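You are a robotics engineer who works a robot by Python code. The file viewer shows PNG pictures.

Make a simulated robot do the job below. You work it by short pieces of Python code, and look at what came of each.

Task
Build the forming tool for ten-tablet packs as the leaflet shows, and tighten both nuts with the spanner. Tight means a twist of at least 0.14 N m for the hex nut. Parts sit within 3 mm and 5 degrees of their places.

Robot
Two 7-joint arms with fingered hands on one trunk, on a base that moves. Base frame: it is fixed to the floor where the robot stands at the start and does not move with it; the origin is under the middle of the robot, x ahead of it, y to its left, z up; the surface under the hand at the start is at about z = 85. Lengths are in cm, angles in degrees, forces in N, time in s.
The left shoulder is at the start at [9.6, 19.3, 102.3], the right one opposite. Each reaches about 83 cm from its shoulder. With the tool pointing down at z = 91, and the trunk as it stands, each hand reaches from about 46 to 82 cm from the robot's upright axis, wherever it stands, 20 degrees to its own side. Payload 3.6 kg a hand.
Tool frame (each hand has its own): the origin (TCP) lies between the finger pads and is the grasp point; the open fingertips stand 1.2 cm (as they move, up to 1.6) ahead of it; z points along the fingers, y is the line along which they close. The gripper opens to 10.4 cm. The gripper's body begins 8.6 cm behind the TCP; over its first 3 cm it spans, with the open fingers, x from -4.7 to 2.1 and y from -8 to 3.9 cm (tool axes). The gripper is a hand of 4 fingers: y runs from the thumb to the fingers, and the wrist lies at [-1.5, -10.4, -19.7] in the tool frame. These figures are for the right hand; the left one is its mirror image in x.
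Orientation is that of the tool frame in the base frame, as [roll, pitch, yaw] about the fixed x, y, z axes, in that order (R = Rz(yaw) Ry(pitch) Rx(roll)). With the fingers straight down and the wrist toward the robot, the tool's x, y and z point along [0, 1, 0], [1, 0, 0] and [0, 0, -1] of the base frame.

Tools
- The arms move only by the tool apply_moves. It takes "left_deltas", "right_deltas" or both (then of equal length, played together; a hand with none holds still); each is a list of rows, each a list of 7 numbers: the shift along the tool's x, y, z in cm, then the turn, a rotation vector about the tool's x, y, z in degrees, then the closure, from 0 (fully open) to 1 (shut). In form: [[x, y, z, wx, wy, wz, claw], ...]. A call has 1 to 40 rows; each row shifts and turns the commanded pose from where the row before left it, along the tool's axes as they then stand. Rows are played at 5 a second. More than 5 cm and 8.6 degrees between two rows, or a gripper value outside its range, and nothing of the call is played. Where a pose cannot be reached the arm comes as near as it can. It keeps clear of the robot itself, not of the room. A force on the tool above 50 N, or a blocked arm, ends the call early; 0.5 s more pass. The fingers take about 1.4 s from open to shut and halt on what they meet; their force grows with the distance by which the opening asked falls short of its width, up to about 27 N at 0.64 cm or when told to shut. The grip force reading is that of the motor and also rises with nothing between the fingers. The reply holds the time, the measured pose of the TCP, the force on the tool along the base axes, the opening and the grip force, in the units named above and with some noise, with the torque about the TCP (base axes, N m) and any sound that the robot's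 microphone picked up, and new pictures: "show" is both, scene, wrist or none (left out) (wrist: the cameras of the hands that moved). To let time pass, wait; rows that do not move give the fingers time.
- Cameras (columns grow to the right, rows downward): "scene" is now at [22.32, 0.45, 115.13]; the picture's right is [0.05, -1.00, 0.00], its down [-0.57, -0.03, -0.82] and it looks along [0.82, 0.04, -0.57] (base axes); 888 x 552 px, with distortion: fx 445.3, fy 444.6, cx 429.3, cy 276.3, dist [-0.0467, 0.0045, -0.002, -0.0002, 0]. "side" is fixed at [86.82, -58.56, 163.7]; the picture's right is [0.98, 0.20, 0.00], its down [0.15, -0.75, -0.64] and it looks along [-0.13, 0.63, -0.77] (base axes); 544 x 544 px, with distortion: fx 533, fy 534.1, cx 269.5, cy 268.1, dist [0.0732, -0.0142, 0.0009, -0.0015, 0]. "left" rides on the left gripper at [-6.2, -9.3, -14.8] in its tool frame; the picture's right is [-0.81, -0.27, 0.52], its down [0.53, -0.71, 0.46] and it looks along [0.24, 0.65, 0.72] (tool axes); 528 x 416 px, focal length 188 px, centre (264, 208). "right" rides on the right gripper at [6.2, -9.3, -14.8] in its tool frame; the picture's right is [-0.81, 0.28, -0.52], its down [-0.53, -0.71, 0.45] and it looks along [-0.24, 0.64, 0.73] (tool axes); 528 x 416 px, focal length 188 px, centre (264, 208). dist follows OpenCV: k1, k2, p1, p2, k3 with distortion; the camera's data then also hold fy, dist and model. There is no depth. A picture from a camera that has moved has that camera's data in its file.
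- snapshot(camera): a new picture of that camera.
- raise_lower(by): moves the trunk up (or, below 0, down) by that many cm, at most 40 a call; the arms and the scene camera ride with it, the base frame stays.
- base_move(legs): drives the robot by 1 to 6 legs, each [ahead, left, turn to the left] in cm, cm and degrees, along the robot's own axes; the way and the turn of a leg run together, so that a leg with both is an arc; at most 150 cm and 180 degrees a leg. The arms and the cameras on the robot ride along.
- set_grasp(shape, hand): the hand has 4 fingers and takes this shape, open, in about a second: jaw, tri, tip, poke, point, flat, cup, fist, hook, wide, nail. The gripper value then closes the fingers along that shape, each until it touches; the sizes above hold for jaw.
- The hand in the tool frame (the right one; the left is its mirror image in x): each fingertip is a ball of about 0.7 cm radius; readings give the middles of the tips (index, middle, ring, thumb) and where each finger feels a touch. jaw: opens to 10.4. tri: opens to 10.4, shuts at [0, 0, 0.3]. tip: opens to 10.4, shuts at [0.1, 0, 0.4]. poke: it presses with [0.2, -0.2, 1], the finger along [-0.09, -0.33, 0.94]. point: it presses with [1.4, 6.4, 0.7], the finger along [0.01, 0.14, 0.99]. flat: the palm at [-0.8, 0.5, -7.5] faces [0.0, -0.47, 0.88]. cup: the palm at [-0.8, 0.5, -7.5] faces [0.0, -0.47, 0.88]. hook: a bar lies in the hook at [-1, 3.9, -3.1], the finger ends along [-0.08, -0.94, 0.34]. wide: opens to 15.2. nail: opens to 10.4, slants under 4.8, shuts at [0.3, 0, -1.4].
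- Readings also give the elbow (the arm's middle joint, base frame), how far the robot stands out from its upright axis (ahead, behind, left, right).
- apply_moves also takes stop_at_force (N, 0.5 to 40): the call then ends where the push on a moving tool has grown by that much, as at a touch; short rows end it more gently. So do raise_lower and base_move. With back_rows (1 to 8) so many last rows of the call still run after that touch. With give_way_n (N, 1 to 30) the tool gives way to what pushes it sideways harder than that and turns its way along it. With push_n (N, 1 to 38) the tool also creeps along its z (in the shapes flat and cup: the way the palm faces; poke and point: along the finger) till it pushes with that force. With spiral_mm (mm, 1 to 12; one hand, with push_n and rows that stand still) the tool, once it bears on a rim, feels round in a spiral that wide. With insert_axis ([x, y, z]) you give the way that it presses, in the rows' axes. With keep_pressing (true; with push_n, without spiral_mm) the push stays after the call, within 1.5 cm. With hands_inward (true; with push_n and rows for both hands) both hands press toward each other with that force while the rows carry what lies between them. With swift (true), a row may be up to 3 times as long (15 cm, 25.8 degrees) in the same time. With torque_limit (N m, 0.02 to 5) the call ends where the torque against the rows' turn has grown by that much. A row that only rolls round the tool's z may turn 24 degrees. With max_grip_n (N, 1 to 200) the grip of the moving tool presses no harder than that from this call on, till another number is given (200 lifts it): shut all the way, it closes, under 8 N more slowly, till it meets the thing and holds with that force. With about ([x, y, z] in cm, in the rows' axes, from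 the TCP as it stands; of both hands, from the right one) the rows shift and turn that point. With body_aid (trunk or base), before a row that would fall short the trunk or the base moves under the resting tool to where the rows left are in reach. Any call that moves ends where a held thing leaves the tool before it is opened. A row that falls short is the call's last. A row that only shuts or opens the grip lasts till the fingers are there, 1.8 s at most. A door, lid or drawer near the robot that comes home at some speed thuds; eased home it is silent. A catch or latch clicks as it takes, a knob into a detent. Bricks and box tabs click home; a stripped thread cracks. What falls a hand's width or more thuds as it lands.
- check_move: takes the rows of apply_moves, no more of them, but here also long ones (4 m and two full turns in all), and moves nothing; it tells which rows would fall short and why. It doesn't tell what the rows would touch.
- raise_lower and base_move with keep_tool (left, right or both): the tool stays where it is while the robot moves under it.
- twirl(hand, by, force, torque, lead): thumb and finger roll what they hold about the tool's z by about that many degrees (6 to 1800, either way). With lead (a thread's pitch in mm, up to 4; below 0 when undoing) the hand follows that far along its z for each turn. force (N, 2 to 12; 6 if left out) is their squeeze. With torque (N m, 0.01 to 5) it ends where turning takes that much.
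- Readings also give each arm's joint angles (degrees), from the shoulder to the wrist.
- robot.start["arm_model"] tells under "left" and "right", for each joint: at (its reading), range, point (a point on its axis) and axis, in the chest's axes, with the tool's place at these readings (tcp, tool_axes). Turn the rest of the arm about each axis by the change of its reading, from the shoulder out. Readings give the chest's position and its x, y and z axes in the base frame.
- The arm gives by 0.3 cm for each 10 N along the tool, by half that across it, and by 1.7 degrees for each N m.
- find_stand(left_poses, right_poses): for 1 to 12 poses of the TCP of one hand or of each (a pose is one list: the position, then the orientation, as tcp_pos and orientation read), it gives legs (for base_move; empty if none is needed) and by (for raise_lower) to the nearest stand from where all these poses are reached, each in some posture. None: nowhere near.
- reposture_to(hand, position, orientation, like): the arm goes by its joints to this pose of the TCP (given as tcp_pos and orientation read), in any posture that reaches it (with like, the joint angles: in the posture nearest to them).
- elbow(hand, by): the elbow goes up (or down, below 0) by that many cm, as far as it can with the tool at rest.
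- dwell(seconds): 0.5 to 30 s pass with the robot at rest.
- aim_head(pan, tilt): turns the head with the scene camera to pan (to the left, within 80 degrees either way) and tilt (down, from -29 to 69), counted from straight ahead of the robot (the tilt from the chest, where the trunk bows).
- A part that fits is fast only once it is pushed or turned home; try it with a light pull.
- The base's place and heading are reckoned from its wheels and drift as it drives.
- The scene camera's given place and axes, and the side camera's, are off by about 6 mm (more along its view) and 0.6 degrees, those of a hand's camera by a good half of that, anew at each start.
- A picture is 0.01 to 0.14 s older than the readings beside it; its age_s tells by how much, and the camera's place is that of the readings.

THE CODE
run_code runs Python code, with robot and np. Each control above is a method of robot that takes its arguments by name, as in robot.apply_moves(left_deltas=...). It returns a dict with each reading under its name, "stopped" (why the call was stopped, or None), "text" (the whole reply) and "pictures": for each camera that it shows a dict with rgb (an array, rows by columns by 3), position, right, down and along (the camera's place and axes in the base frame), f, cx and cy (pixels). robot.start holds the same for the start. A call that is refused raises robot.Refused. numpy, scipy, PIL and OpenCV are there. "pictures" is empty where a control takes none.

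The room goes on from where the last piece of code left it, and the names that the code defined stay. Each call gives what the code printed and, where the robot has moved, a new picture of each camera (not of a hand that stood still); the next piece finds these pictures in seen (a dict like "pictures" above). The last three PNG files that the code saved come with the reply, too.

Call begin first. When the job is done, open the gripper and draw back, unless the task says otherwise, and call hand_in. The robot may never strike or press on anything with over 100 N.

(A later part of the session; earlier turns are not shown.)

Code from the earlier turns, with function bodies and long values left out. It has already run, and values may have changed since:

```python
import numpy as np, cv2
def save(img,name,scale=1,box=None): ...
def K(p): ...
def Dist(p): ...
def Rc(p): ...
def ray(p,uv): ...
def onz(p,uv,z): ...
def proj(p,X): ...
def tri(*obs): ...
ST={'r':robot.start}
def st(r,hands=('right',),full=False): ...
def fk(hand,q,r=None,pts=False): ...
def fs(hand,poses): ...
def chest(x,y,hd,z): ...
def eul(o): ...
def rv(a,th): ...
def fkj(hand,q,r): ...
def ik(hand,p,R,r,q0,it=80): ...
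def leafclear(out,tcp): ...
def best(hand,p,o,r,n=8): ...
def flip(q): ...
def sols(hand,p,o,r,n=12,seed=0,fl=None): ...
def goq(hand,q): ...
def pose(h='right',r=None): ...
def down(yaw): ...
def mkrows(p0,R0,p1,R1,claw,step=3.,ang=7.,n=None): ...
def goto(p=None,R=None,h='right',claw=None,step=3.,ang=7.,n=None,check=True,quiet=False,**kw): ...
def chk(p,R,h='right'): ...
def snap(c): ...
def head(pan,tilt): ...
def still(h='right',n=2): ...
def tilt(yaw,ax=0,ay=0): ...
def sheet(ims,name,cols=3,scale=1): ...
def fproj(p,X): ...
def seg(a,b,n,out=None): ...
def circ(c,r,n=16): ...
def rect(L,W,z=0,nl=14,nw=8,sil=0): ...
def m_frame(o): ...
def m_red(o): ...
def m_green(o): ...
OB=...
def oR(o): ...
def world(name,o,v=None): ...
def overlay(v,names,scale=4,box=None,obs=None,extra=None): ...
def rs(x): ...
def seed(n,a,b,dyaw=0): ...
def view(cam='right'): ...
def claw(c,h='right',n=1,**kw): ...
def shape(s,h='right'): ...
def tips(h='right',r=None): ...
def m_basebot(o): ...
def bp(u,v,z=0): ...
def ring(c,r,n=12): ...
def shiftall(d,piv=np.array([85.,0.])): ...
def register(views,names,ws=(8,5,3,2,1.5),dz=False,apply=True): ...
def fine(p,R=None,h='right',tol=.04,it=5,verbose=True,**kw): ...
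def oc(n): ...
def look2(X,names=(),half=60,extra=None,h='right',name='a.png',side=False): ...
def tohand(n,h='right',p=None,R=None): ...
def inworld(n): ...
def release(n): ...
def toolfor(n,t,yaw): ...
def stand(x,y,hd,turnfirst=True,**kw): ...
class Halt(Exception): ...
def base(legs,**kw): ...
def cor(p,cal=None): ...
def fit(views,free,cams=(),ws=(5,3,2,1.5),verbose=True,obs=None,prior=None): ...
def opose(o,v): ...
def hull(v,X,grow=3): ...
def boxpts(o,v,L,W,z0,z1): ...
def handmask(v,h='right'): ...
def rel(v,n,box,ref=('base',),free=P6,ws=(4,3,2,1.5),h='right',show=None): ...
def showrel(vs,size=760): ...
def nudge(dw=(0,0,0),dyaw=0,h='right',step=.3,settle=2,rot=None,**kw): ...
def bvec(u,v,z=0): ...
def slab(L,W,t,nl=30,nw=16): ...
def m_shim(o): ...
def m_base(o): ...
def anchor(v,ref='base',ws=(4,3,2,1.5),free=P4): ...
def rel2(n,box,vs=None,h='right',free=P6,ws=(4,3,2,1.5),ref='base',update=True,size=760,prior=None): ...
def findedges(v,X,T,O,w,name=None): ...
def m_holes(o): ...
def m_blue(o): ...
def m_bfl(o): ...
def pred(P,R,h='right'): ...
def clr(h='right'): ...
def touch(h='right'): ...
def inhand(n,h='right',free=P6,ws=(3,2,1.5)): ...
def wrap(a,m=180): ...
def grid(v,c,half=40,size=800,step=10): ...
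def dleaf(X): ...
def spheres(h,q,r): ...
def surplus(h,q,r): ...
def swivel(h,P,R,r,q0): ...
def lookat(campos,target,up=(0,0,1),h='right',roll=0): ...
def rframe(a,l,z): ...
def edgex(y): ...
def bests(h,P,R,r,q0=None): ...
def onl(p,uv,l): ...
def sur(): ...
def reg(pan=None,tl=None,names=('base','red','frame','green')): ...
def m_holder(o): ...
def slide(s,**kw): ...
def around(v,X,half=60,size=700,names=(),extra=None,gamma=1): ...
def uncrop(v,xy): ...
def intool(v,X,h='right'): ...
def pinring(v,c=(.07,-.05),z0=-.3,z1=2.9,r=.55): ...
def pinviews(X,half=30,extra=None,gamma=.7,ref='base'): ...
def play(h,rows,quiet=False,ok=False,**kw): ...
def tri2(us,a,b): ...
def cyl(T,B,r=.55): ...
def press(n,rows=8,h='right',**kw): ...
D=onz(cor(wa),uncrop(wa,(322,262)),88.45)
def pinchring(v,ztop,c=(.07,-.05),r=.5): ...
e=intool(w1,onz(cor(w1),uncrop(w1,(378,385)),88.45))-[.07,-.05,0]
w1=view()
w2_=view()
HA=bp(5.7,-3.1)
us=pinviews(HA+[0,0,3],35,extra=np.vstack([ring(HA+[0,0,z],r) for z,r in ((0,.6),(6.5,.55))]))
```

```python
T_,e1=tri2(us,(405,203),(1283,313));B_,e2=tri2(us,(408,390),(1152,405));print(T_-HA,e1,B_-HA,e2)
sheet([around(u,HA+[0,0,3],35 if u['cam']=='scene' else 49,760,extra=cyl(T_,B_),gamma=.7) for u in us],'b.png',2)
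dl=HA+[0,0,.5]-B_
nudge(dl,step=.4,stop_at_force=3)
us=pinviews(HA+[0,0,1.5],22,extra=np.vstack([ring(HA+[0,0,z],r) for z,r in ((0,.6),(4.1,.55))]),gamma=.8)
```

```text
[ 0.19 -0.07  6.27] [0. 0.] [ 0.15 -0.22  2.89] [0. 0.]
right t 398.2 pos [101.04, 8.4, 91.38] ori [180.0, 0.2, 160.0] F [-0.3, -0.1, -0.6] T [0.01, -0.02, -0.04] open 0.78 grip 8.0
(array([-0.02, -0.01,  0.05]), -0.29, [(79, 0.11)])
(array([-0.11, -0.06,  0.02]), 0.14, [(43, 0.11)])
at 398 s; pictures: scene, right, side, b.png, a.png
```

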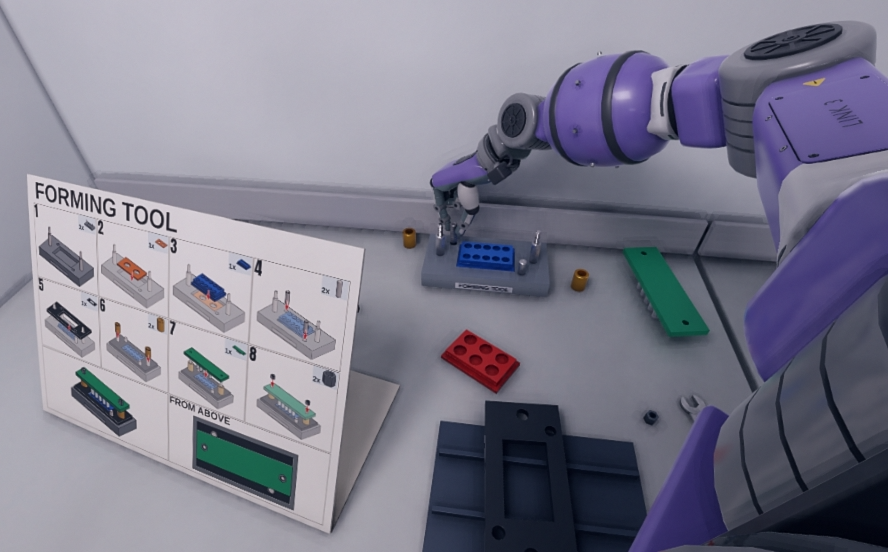

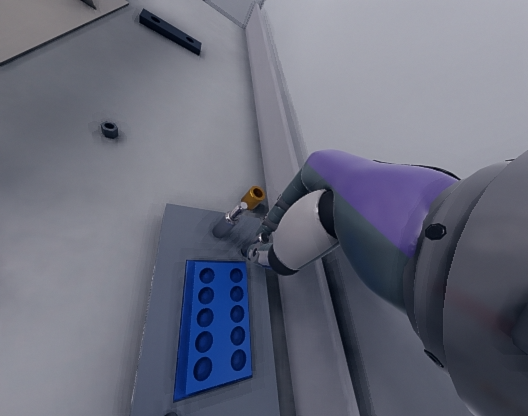

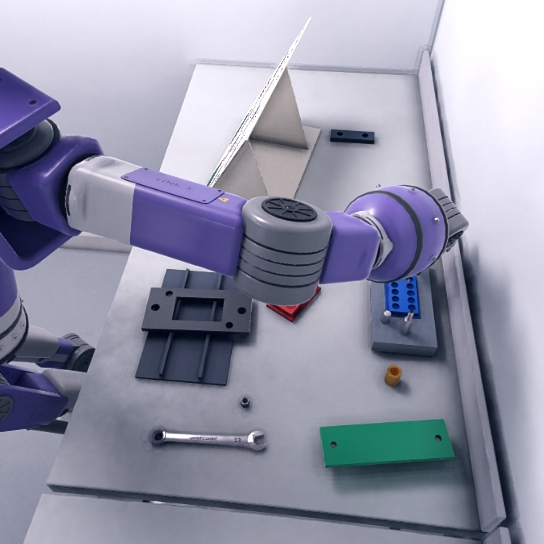

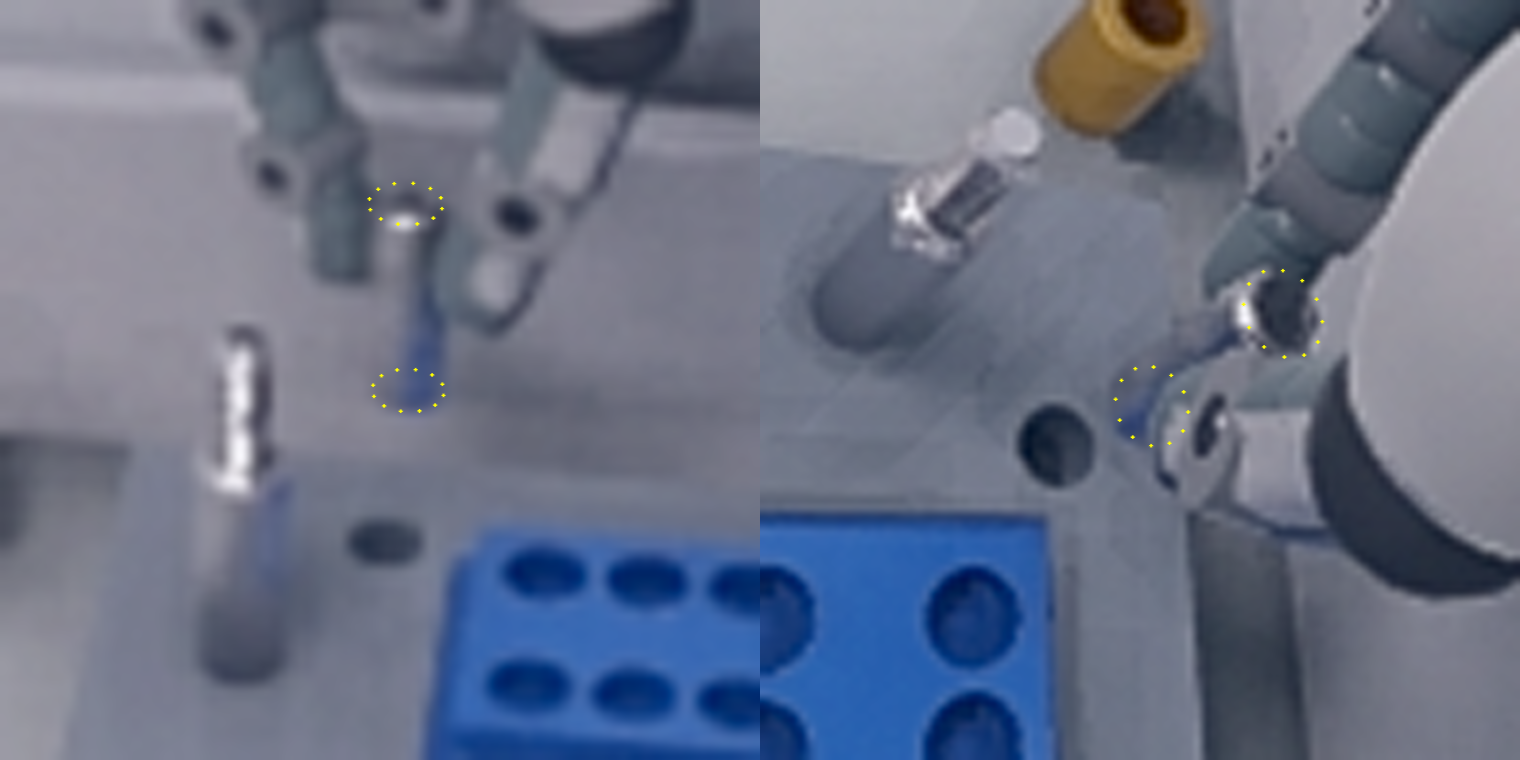

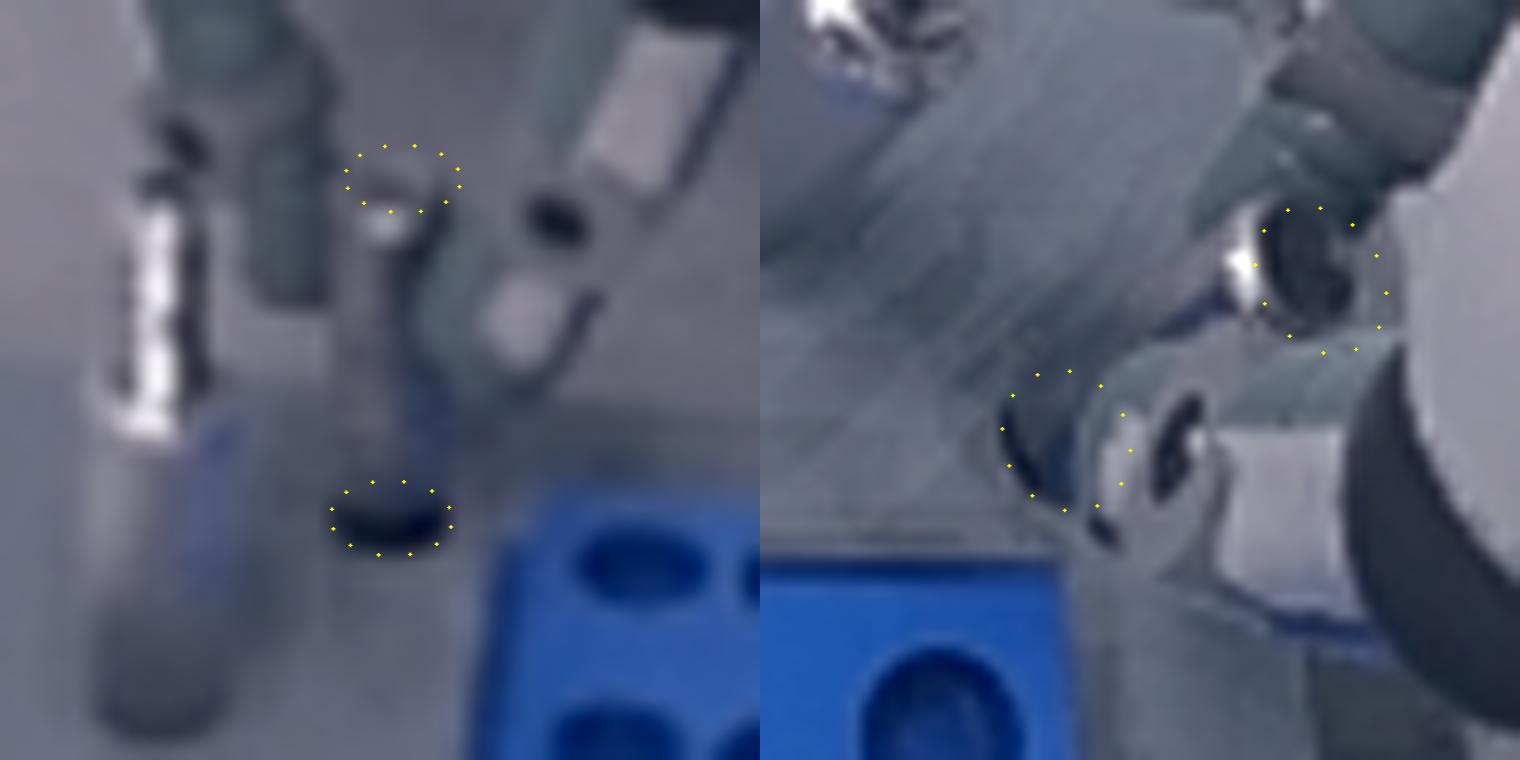

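```python
import inspect
print(pose())
print(HA)
```

```text
(array([101.04,   8.4 ,  91.38]), array([[-0.94,  0.34,  0.  ],
       [ 0.34,  0.94, -0.  ],
       [-0.  ,  0.  , -1.  ]]))
[101.16   8.3   87.82]
at 398 s; pictures: none, as the robot has not moved
```

```python
nudge([.12,-.03,-.25],step=.1,stop_at_force=2,ok=True)
us=pinviews(HA+[0,0,.5],half=26,extra=None)
print(pose())
```

```text
right t 399.4 pos [101.29, 8.48, 91.15] ori [180.0, 0.2, 160.0] F [-0.1, -0.2, -0.7] T [0.02, 0.0, -0.05] open 0.74 grip 8.5
(array([-0.03, -0.01,  0.06]), -0.23, [(76, 0.09)])
(array([-0.02,  0.1 ,  0.05]), 0.32, [(42, 0.14)])
(array([101.29,   8.48,  91.15]), array([[-0.94,  0.34,  0.  ],
       [ 0.34,  0.94, -0.  ],
       [-0.  ,  0.  , -1.  ]]))
at 399 s; pictures: scene, side, a.png
```

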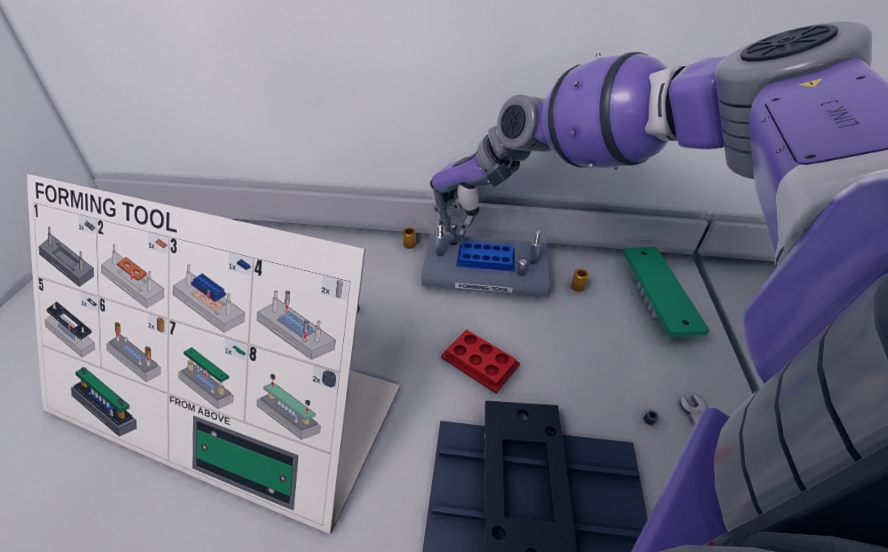

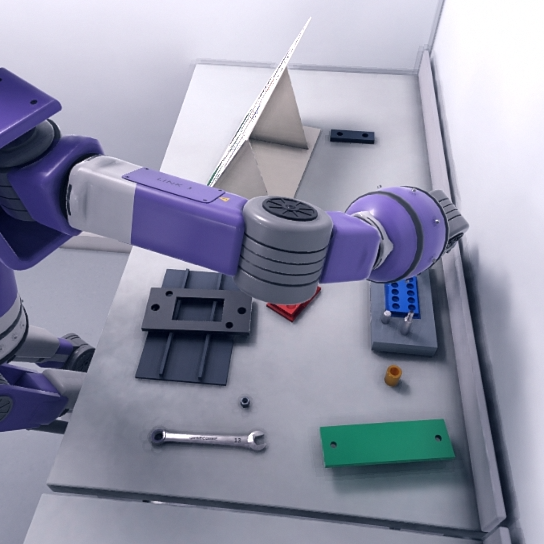

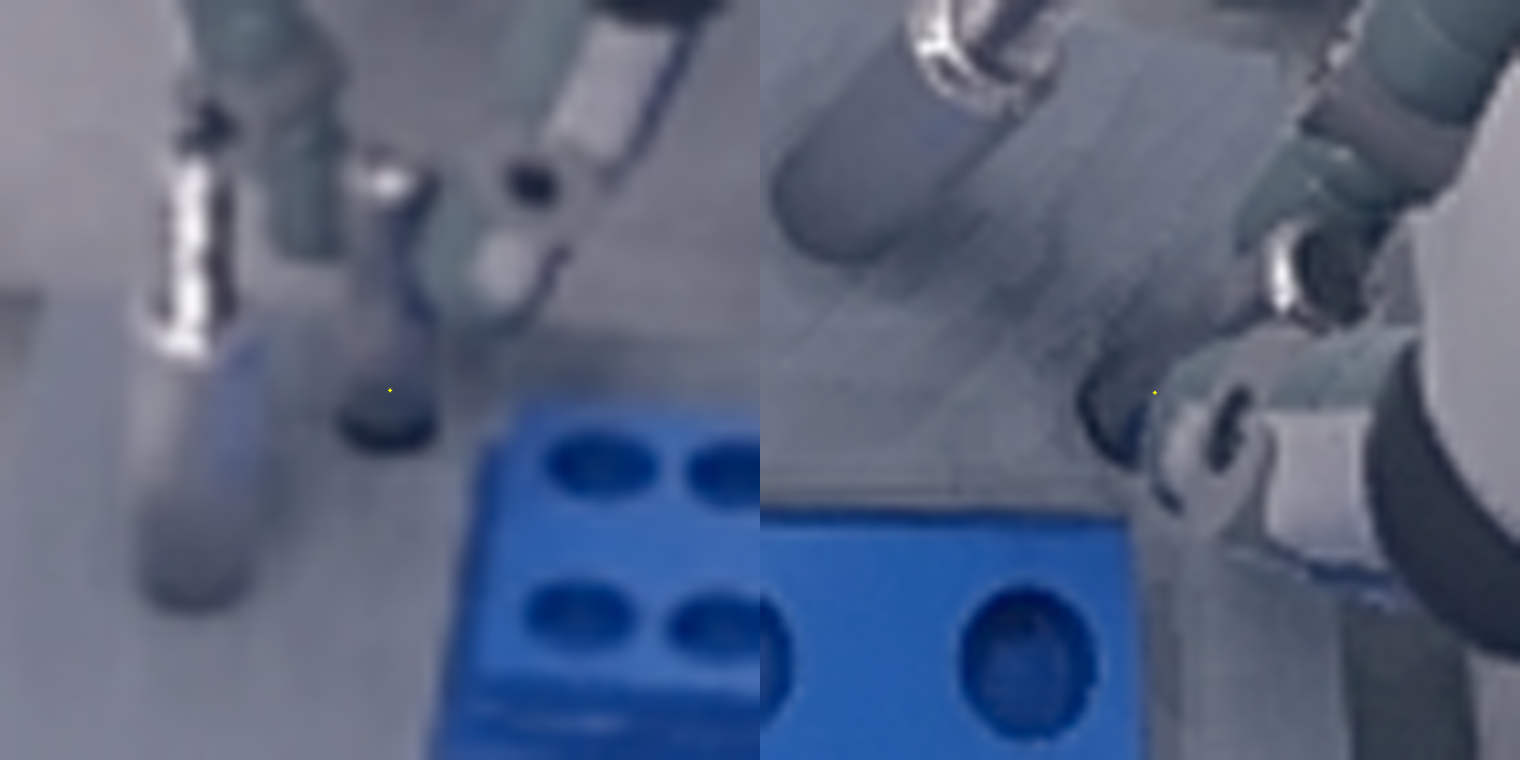

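```python
nudge([0,0,-.9],step=.1,stop_at_force=2,ok=True)
us=pinviews(HA+[0,0,.5],half=26,extra=None)
print(pose()); touch()
```

```text
right t 402.0 pos [101.13, 8.44, 90.37] ori [180.0, 0.2, 160.0] F [-0.4, 0.9, -1.1] T [0.01, 0.0, 0.0] open 0.57 grip 8.4
(array([-0.02, -0.01,  0.04]), -0.24, [(78, 0.11)])
(array([-0.13, -0.05,  0.02]), 0.15, [(41, 0.11)])
(array([101.13,   8.44,  90.37]), array([[-0.94,  0.34,  0.  ],
       [ 0.34,  0.94, -0.  ],
       [-0.  ,  0.  , -1.  ]]))
tips [[0.15, 0.8, 0.41], [-0.79, -0.2, -5.88], [-2.52, -0.42, -6.48], [-0.1, -1.31, 0.29]] touch [[0.09, 0.35, 0.41], None, None, [0.01, -0.77, 0.29]] F [-0.14, 0.18, -0.38] T [0.01, 0.0, 0.0] grip 8.4 open 0.57
at 402 s; pictures: scene, right, side, a.png
```

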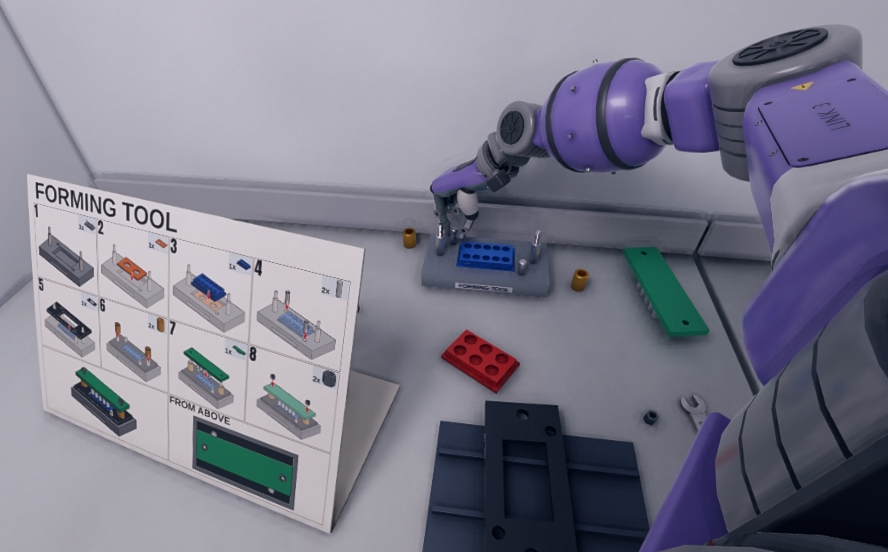

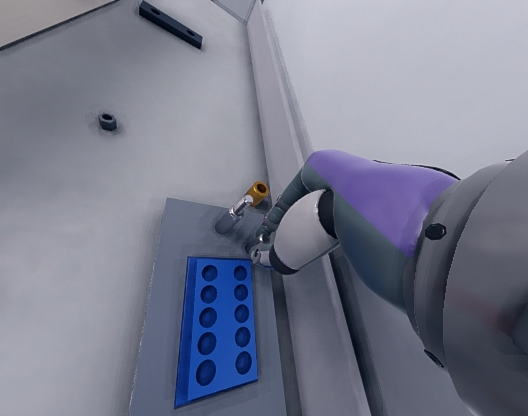

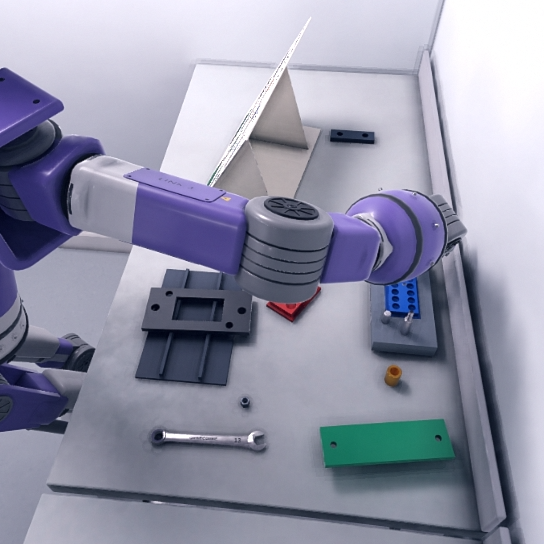

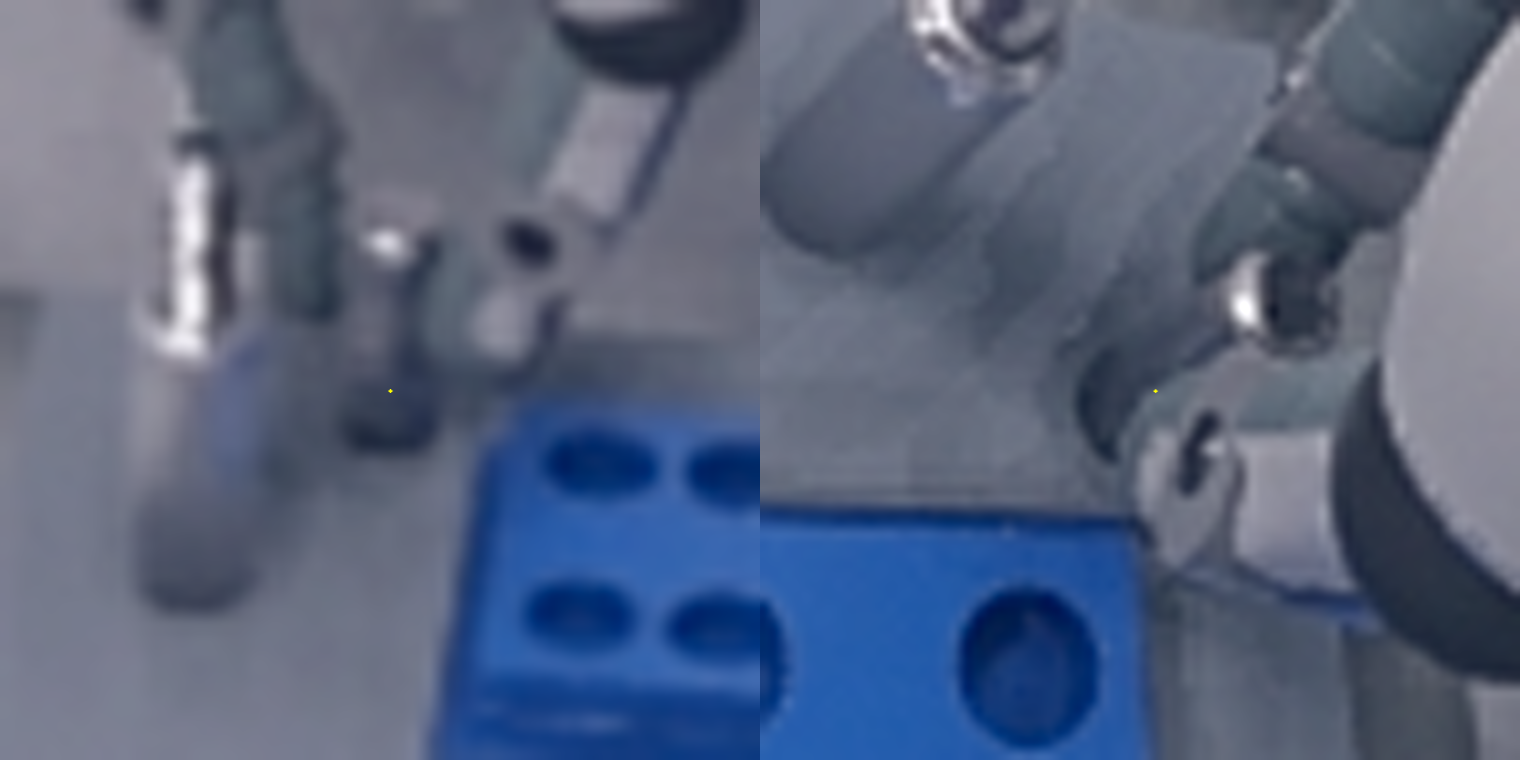

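```python
nudge([0,0,-.1],step=.1,stop_at_force=2,ok=True)
claw(.8,n=3)
nudge([0,0,3.2],step=.8)
us=pinviews(HA+[0,0,1.2],half=30,extra=None)
for u in us:
    print(u['cam'],[fproj(cor(u),HA+[0,0,z]) for z in (0,2.4)] if 0 else '')
```

```text
right t 402.8 pos [101.27, 8.36, 90.17] ori [179.9, 0.2, 160.0] F [0.2, 1.1, 0.4] T [0.02, 0.0, 0.01] open 0.56 grip 8.4
right t 404.6 pos [101.27, 8.32, 90.17] ori [180.0, 0.2, 160.0] F [-0.4, 0.2, -0.2] T [0.0, 0.0, -0.02] open 2.19 grip 0.2
right t 406.2 pos [101.3, 8.33, 93.36] ori [180.0, 0.2, 160.0] F [0.0, -1.0, 0.1] T [0.0, 0.01, 0.01] open 2.17 grip 0.1
(array([-0.02,  0.  ,  0.04]), -0.27, [(79, 0.11)])
(array([ 0.13, -0.05, -0.09]), 0.06, [(57, 0.14)])
scene 
right 
at 406 s; pictures: scene, right, side, a.png
```

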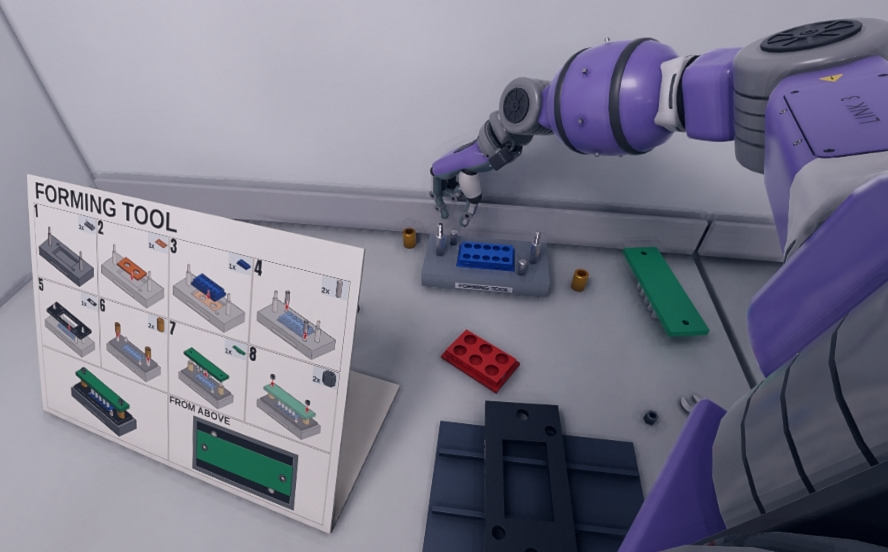

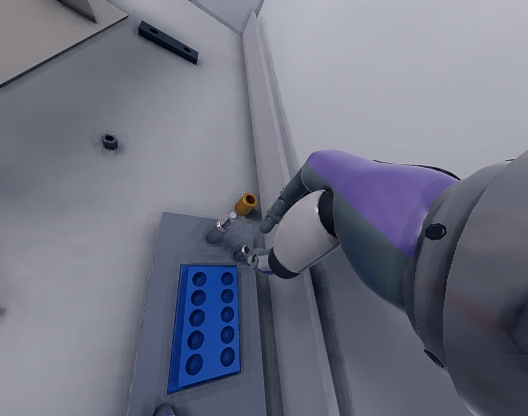

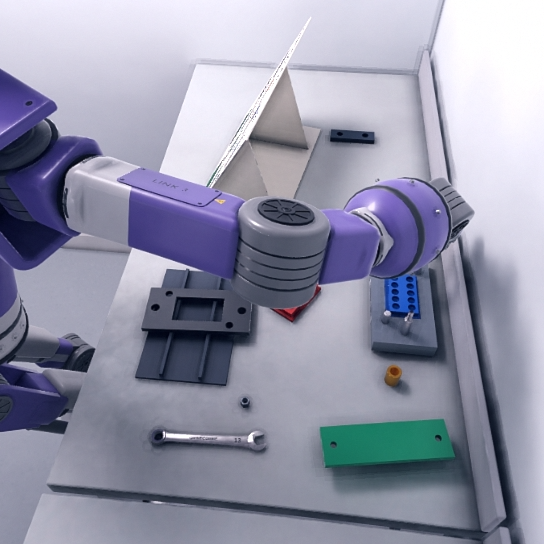

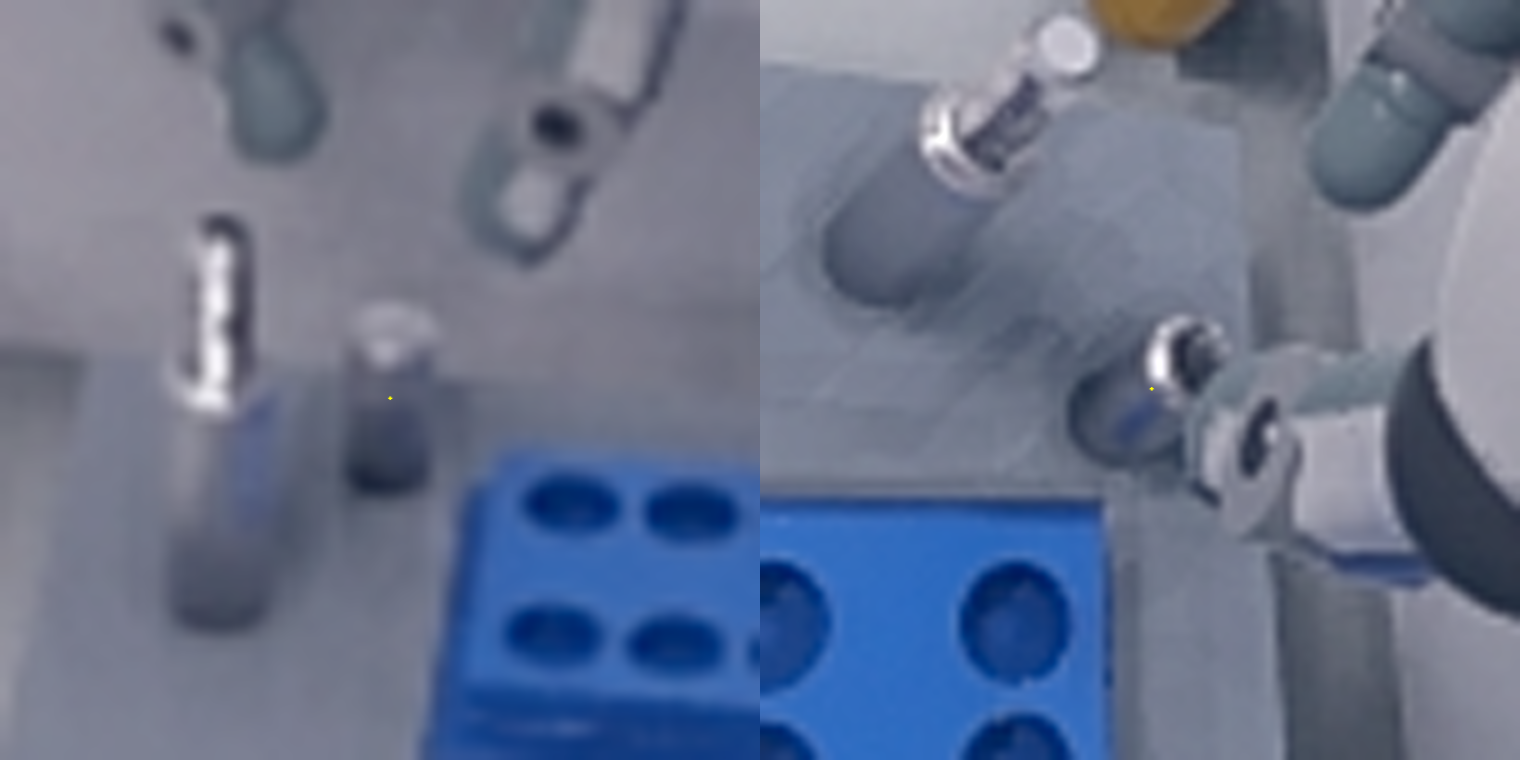

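```python
print(tri2(us,(392,322),(1190,356)), HA)
claw(1,n=3,max_grip_n=8)
touch()
nudge([0,0,-1.3],step=.4,stop_at_force=2,ok=True)
nudge([0,0,-1.0],step=.1,stop_at_force=2,ok=True)
r=press(8,rows=8)
print(pose()[0])
us=pinviews(HA+[0,0,1.2],half=30)
```

```text
(array([101.01,   8.27,  90.39]), array([0., 0.])) [101.16   8.3   87.82]
right t 408.1 pos [101.3, 8.34, 93.37] ori [180.0, 0.2, 160.0] F [-0.1, -0.5, -0.3] T [0.0, 0.05, 0.02] open 0.02 grip 7.7
tips [[0.24, 0.24, 0.35], [-0.88, -0.27, -5.18], [-2.54, -0.74, -5.94], [-0.09, -0.68, 0.38]] touch None F [-0.1, -0.1, 0.09] T [0.0, 0.05, 0.02] grip 7.7 open 0.02
right t 409.9 pos [101.29, 8.27, 92.13] ori [180.0, 0.2, 160.0] F [-0.5, 0.2, 0.6] T [0.03, -0.02, -0.02] open 0.02 grip 8.2
STOPPED: stopped in row 10 (right hand): the force on the tool changed by as much as was asked; the commanded pose now lies on the row's line, as far along as the tool got
right t 412.4 pos [101.29, 8.4, 91.45] ori [180.0, 0.2, 160.0] F [0.2, -0.3, 1.6] T [-0.01, 0.03, 0.0] open 0.02 grip 7.7
right t 414.2 pos [101.38, 8.47, 91.47] ori [179.7, 0.1, 160.0] F [0.0, -1.6, 9.4] T [-0.06, 0.03, -0.03] open 0.02 grip 8.1
tips [[0.24, 0.4, 0.39], [-0.92, -0.16, -5.85], [-2.46, -0.45, -6.58], [-0.2, -0.47, 0.33]] touch None F [-0.31, -0.8, 6.8] T [-0.06, 0.03, -0.03] grip 8.1 open 0.02
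[101.38   8.47  91.47]
(array([-0.04, -0.01,  0.06]), -0.15, [(85, 0.11)])
(array([-0.09, -0.  , -0.07]), 0.12, [(54, 0.11)])
at 414 s; pictures: scene, right, side, a.png
```

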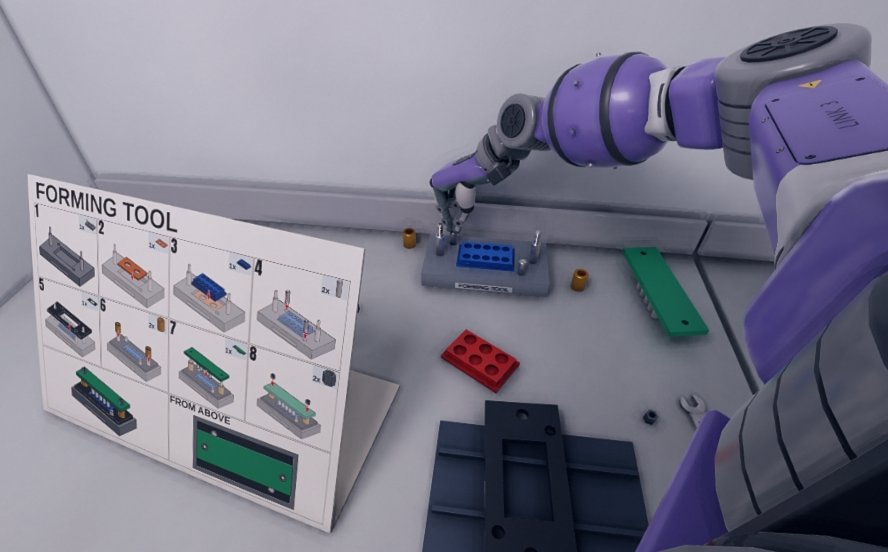

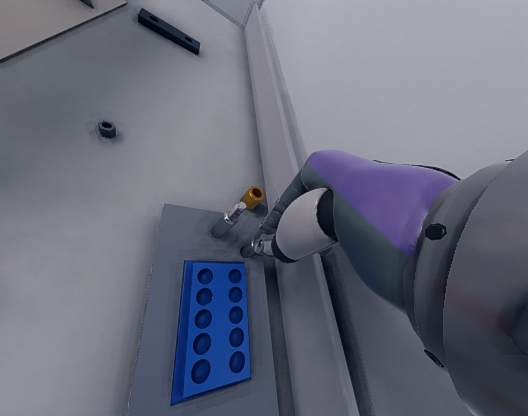

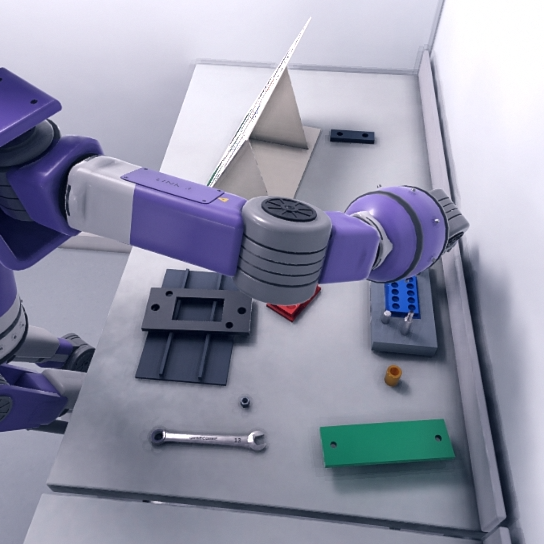

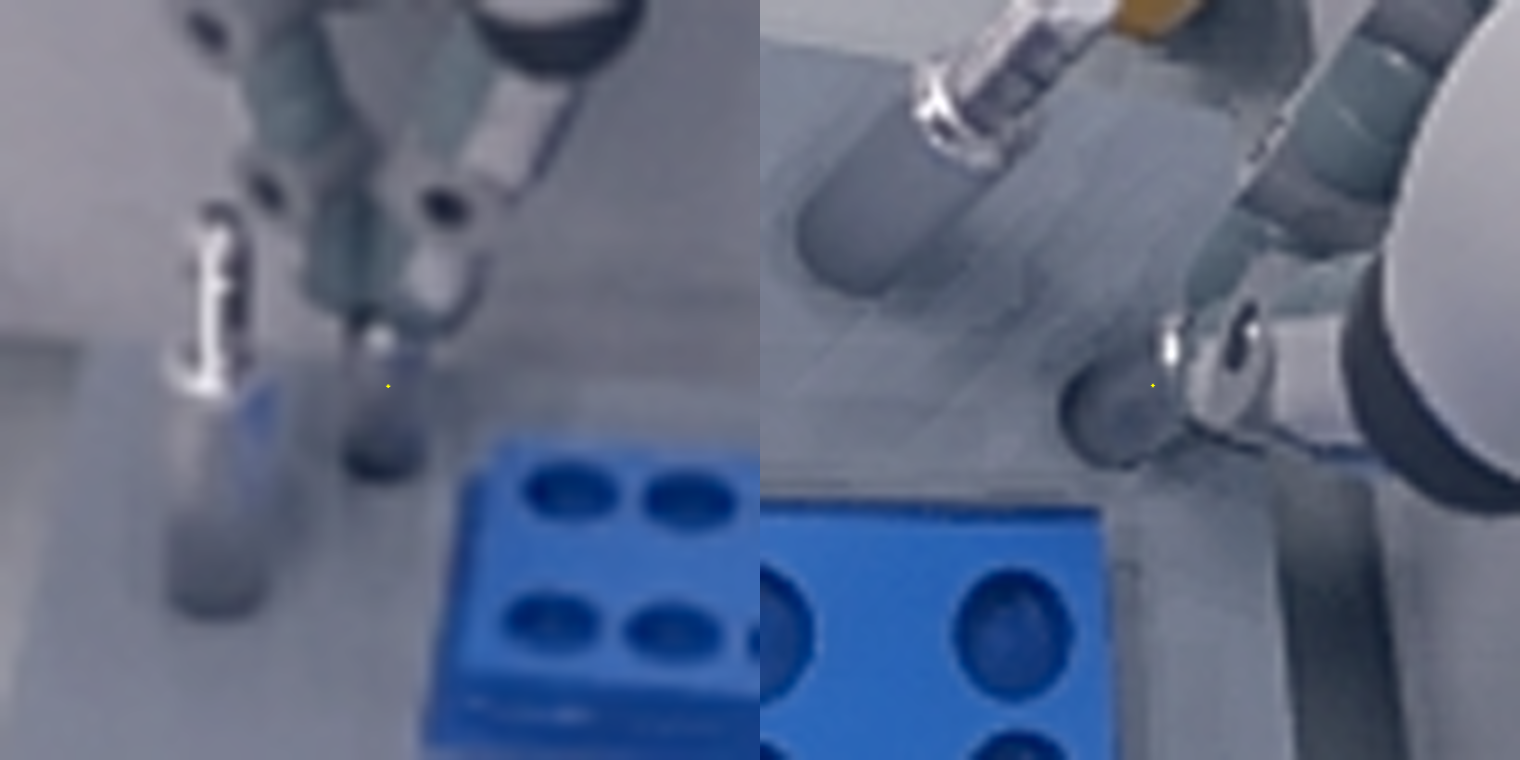

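```python
nudge([0,0,7],step=1.5)
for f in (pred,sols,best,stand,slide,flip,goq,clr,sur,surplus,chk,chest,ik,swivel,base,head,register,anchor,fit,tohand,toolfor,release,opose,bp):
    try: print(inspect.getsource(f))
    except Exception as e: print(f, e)
print(OB)
print(ST['r']['text'])
```

```text
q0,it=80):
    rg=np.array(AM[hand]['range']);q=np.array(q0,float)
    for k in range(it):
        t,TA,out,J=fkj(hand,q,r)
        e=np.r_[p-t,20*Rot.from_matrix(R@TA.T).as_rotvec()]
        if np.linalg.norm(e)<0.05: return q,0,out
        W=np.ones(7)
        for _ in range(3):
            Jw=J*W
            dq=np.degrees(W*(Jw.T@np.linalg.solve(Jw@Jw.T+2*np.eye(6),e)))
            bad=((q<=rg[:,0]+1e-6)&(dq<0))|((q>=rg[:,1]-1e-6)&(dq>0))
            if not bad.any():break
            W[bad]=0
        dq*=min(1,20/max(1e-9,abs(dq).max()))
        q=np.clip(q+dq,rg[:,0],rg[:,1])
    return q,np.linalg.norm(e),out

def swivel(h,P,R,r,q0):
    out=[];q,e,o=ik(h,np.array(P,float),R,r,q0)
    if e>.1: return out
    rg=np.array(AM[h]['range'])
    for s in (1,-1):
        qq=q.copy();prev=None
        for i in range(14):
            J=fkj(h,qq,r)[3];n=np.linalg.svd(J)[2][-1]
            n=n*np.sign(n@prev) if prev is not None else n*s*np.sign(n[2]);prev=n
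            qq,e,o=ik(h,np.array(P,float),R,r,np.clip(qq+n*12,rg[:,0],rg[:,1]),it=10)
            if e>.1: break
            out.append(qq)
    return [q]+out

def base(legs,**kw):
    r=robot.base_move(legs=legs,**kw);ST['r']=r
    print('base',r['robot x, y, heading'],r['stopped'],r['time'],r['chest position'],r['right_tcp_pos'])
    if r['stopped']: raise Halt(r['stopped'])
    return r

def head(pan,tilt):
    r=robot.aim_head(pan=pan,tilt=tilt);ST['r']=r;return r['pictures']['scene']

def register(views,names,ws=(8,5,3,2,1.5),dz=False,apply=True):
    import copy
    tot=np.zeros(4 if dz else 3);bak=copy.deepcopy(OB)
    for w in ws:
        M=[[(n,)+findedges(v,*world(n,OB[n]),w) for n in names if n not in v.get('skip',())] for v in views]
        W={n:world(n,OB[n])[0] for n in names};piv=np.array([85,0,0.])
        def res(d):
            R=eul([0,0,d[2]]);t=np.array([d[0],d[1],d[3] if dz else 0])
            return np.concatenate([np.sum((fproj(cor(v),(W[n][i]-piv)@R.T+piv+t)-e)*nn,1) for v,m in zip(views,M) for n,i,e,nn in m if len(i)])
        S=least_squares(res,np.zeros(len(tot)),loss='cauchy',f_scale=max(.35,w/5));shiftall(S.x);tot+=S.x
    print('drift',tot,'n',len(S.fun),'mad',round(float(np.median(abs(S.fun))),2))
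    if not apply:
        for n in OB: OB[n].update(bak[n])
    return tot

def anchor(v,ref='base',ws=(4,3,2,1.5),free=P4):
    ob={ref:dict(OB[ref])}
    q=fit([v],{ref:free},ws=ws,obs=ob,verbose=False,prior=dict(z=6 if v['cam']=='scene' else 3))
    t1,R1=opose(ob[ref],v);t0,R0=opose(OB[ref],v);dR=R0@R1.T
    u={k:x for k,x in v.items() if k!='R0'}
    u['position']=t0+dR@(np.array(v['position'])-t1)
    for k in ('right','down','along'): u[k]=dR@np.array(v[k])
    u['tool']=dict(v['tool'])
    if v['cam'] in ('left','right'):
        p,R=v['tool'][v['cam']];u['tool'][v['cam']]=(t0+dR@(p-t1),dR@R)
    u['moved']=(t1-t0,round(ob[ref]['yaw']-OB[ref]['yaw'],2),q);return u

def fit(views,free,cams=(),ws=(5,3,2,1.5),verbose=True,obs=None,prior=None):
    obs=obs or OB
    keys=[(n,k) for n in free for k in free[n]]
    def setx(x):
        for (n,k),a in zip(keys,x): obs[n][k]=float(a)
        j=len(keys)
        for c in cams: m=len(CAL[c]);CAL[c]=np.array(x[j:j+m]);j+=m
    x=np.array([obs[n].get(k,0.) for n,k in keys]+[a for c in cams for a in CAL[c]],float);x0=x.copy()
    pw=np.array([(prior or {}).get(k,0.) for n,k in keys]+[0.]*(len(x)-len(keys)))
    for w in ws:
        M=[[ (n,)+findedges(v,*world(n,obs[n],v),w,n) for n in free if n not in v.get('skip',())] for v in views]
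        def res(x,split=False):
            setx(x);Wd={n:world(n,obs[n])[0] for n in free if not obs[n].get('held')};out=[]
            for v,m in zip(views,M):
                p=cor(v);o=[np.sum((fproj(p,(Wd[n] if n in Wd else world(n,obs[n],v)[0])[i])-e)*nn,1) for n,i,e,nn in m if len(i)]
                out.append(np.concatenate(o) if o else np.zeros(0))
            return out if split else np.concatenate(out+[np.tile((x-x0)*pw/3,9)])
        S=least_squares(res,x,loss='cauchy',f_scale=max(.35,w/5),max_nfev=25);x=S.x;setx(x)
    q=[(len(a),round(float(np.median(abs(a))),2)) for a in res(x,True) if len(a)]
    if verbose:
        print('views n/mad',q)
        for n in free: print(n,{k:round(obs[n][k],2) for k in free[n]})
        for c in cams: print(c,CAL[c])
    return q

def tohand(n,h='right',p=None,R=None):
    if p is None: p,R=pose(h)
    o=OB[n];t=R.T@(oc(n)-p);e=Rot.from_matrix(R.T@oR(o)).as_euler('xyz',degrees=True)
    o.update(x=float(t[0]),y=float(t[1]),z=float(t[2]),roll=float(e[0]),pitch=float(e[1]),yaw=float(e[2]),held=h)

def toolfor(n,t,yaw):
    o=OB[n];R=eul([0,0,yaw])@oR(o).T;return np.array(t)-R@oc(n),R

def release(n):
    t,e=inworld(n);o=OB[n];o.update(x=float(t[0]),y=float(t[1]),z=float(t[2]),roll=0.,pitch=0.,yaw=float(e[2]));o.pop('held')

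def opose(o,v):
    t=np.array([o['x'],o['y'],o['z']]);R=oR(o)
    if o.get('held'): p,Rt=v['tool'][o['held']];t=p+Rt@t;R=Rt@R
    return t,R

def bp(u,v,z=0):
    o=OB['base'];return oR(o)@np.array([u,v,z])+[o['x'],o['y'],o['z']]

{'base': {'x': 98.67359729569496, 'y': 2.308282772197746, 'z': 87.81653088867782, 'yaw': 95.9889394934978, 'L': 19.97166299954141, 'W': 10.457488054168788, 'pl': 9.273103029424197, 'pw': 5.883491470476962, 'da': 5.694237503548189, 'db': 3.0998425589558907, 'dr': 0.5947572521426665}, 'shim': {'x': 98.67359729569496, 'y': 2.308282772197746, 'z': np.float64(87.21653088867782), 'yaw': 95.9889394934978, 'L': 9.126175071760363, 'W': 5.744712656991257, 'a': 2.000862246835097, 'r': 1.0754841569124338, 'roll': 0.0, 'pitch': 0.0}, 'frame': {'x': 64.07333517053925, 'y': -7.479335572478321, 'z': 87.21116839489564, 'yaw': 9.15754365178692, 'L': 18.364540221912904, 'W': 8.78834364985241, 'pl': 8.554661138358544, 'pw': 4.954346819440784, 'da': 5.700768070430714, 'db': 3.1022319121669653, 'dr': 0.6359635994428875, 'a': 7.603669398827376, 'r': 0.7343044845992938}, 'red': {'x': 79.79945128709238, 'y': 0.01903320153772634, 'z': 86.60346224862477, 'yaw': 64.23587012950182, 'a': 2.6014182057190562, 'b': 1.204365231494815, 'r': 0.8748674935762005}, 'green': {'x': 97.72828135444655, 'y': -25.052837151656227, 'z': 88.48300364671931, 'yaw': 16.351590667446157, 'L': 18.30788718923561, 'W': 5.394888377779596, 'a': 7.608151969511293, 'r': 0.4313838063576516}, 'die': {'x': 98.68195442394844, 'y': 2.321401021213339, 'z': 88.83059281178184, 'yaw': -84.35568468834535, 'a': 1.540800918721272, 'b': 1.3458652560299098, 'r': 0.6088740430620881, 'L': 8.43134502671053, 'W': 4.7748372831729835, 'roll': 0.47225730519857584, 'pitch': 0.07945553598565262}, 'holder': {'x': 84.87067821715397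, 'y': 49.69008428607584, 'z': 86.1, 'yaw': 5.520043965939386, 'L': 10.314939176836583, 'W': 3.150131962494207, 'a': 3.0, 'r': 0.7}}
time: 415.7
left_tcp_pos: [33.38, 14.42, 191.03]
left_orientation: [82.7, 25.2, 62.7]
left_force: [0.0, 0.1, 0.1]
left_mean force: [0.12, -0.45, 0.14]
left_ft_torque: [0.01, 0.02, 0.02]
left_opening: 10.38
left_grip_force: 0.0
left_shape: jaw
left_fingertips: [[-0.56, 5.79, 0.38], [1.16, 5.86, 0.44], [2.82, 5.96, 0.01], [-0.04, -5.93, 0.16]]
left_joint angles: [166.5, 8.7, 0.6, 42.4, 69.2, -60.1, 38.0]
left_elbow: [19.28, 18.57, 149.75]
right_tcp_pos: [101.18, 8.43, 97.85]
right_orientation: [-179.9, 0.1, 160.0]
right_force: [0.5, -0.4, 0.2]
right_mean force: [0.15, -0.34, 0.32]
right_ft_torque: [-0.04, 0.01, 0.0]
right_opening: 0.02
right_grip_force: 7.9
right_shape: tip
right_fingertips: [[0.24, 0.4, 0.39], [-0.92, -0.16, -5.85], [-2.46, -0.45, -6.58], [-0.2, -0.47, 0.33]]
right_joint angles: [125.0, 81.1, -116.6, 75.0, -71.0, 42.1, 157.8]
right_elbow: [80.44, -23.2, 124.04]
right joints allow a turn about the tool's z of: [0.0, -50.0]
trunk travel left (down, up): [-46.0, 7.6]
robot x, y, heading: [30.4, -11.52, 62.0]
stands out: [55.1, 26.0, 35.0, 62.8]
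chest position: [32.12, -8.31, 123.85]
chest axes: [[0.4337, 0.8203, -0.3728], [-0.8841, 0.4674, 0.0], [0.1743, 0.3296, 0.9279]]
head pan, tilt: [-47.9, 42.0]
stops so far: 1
at 416 s; pictures: scene, right, side
```

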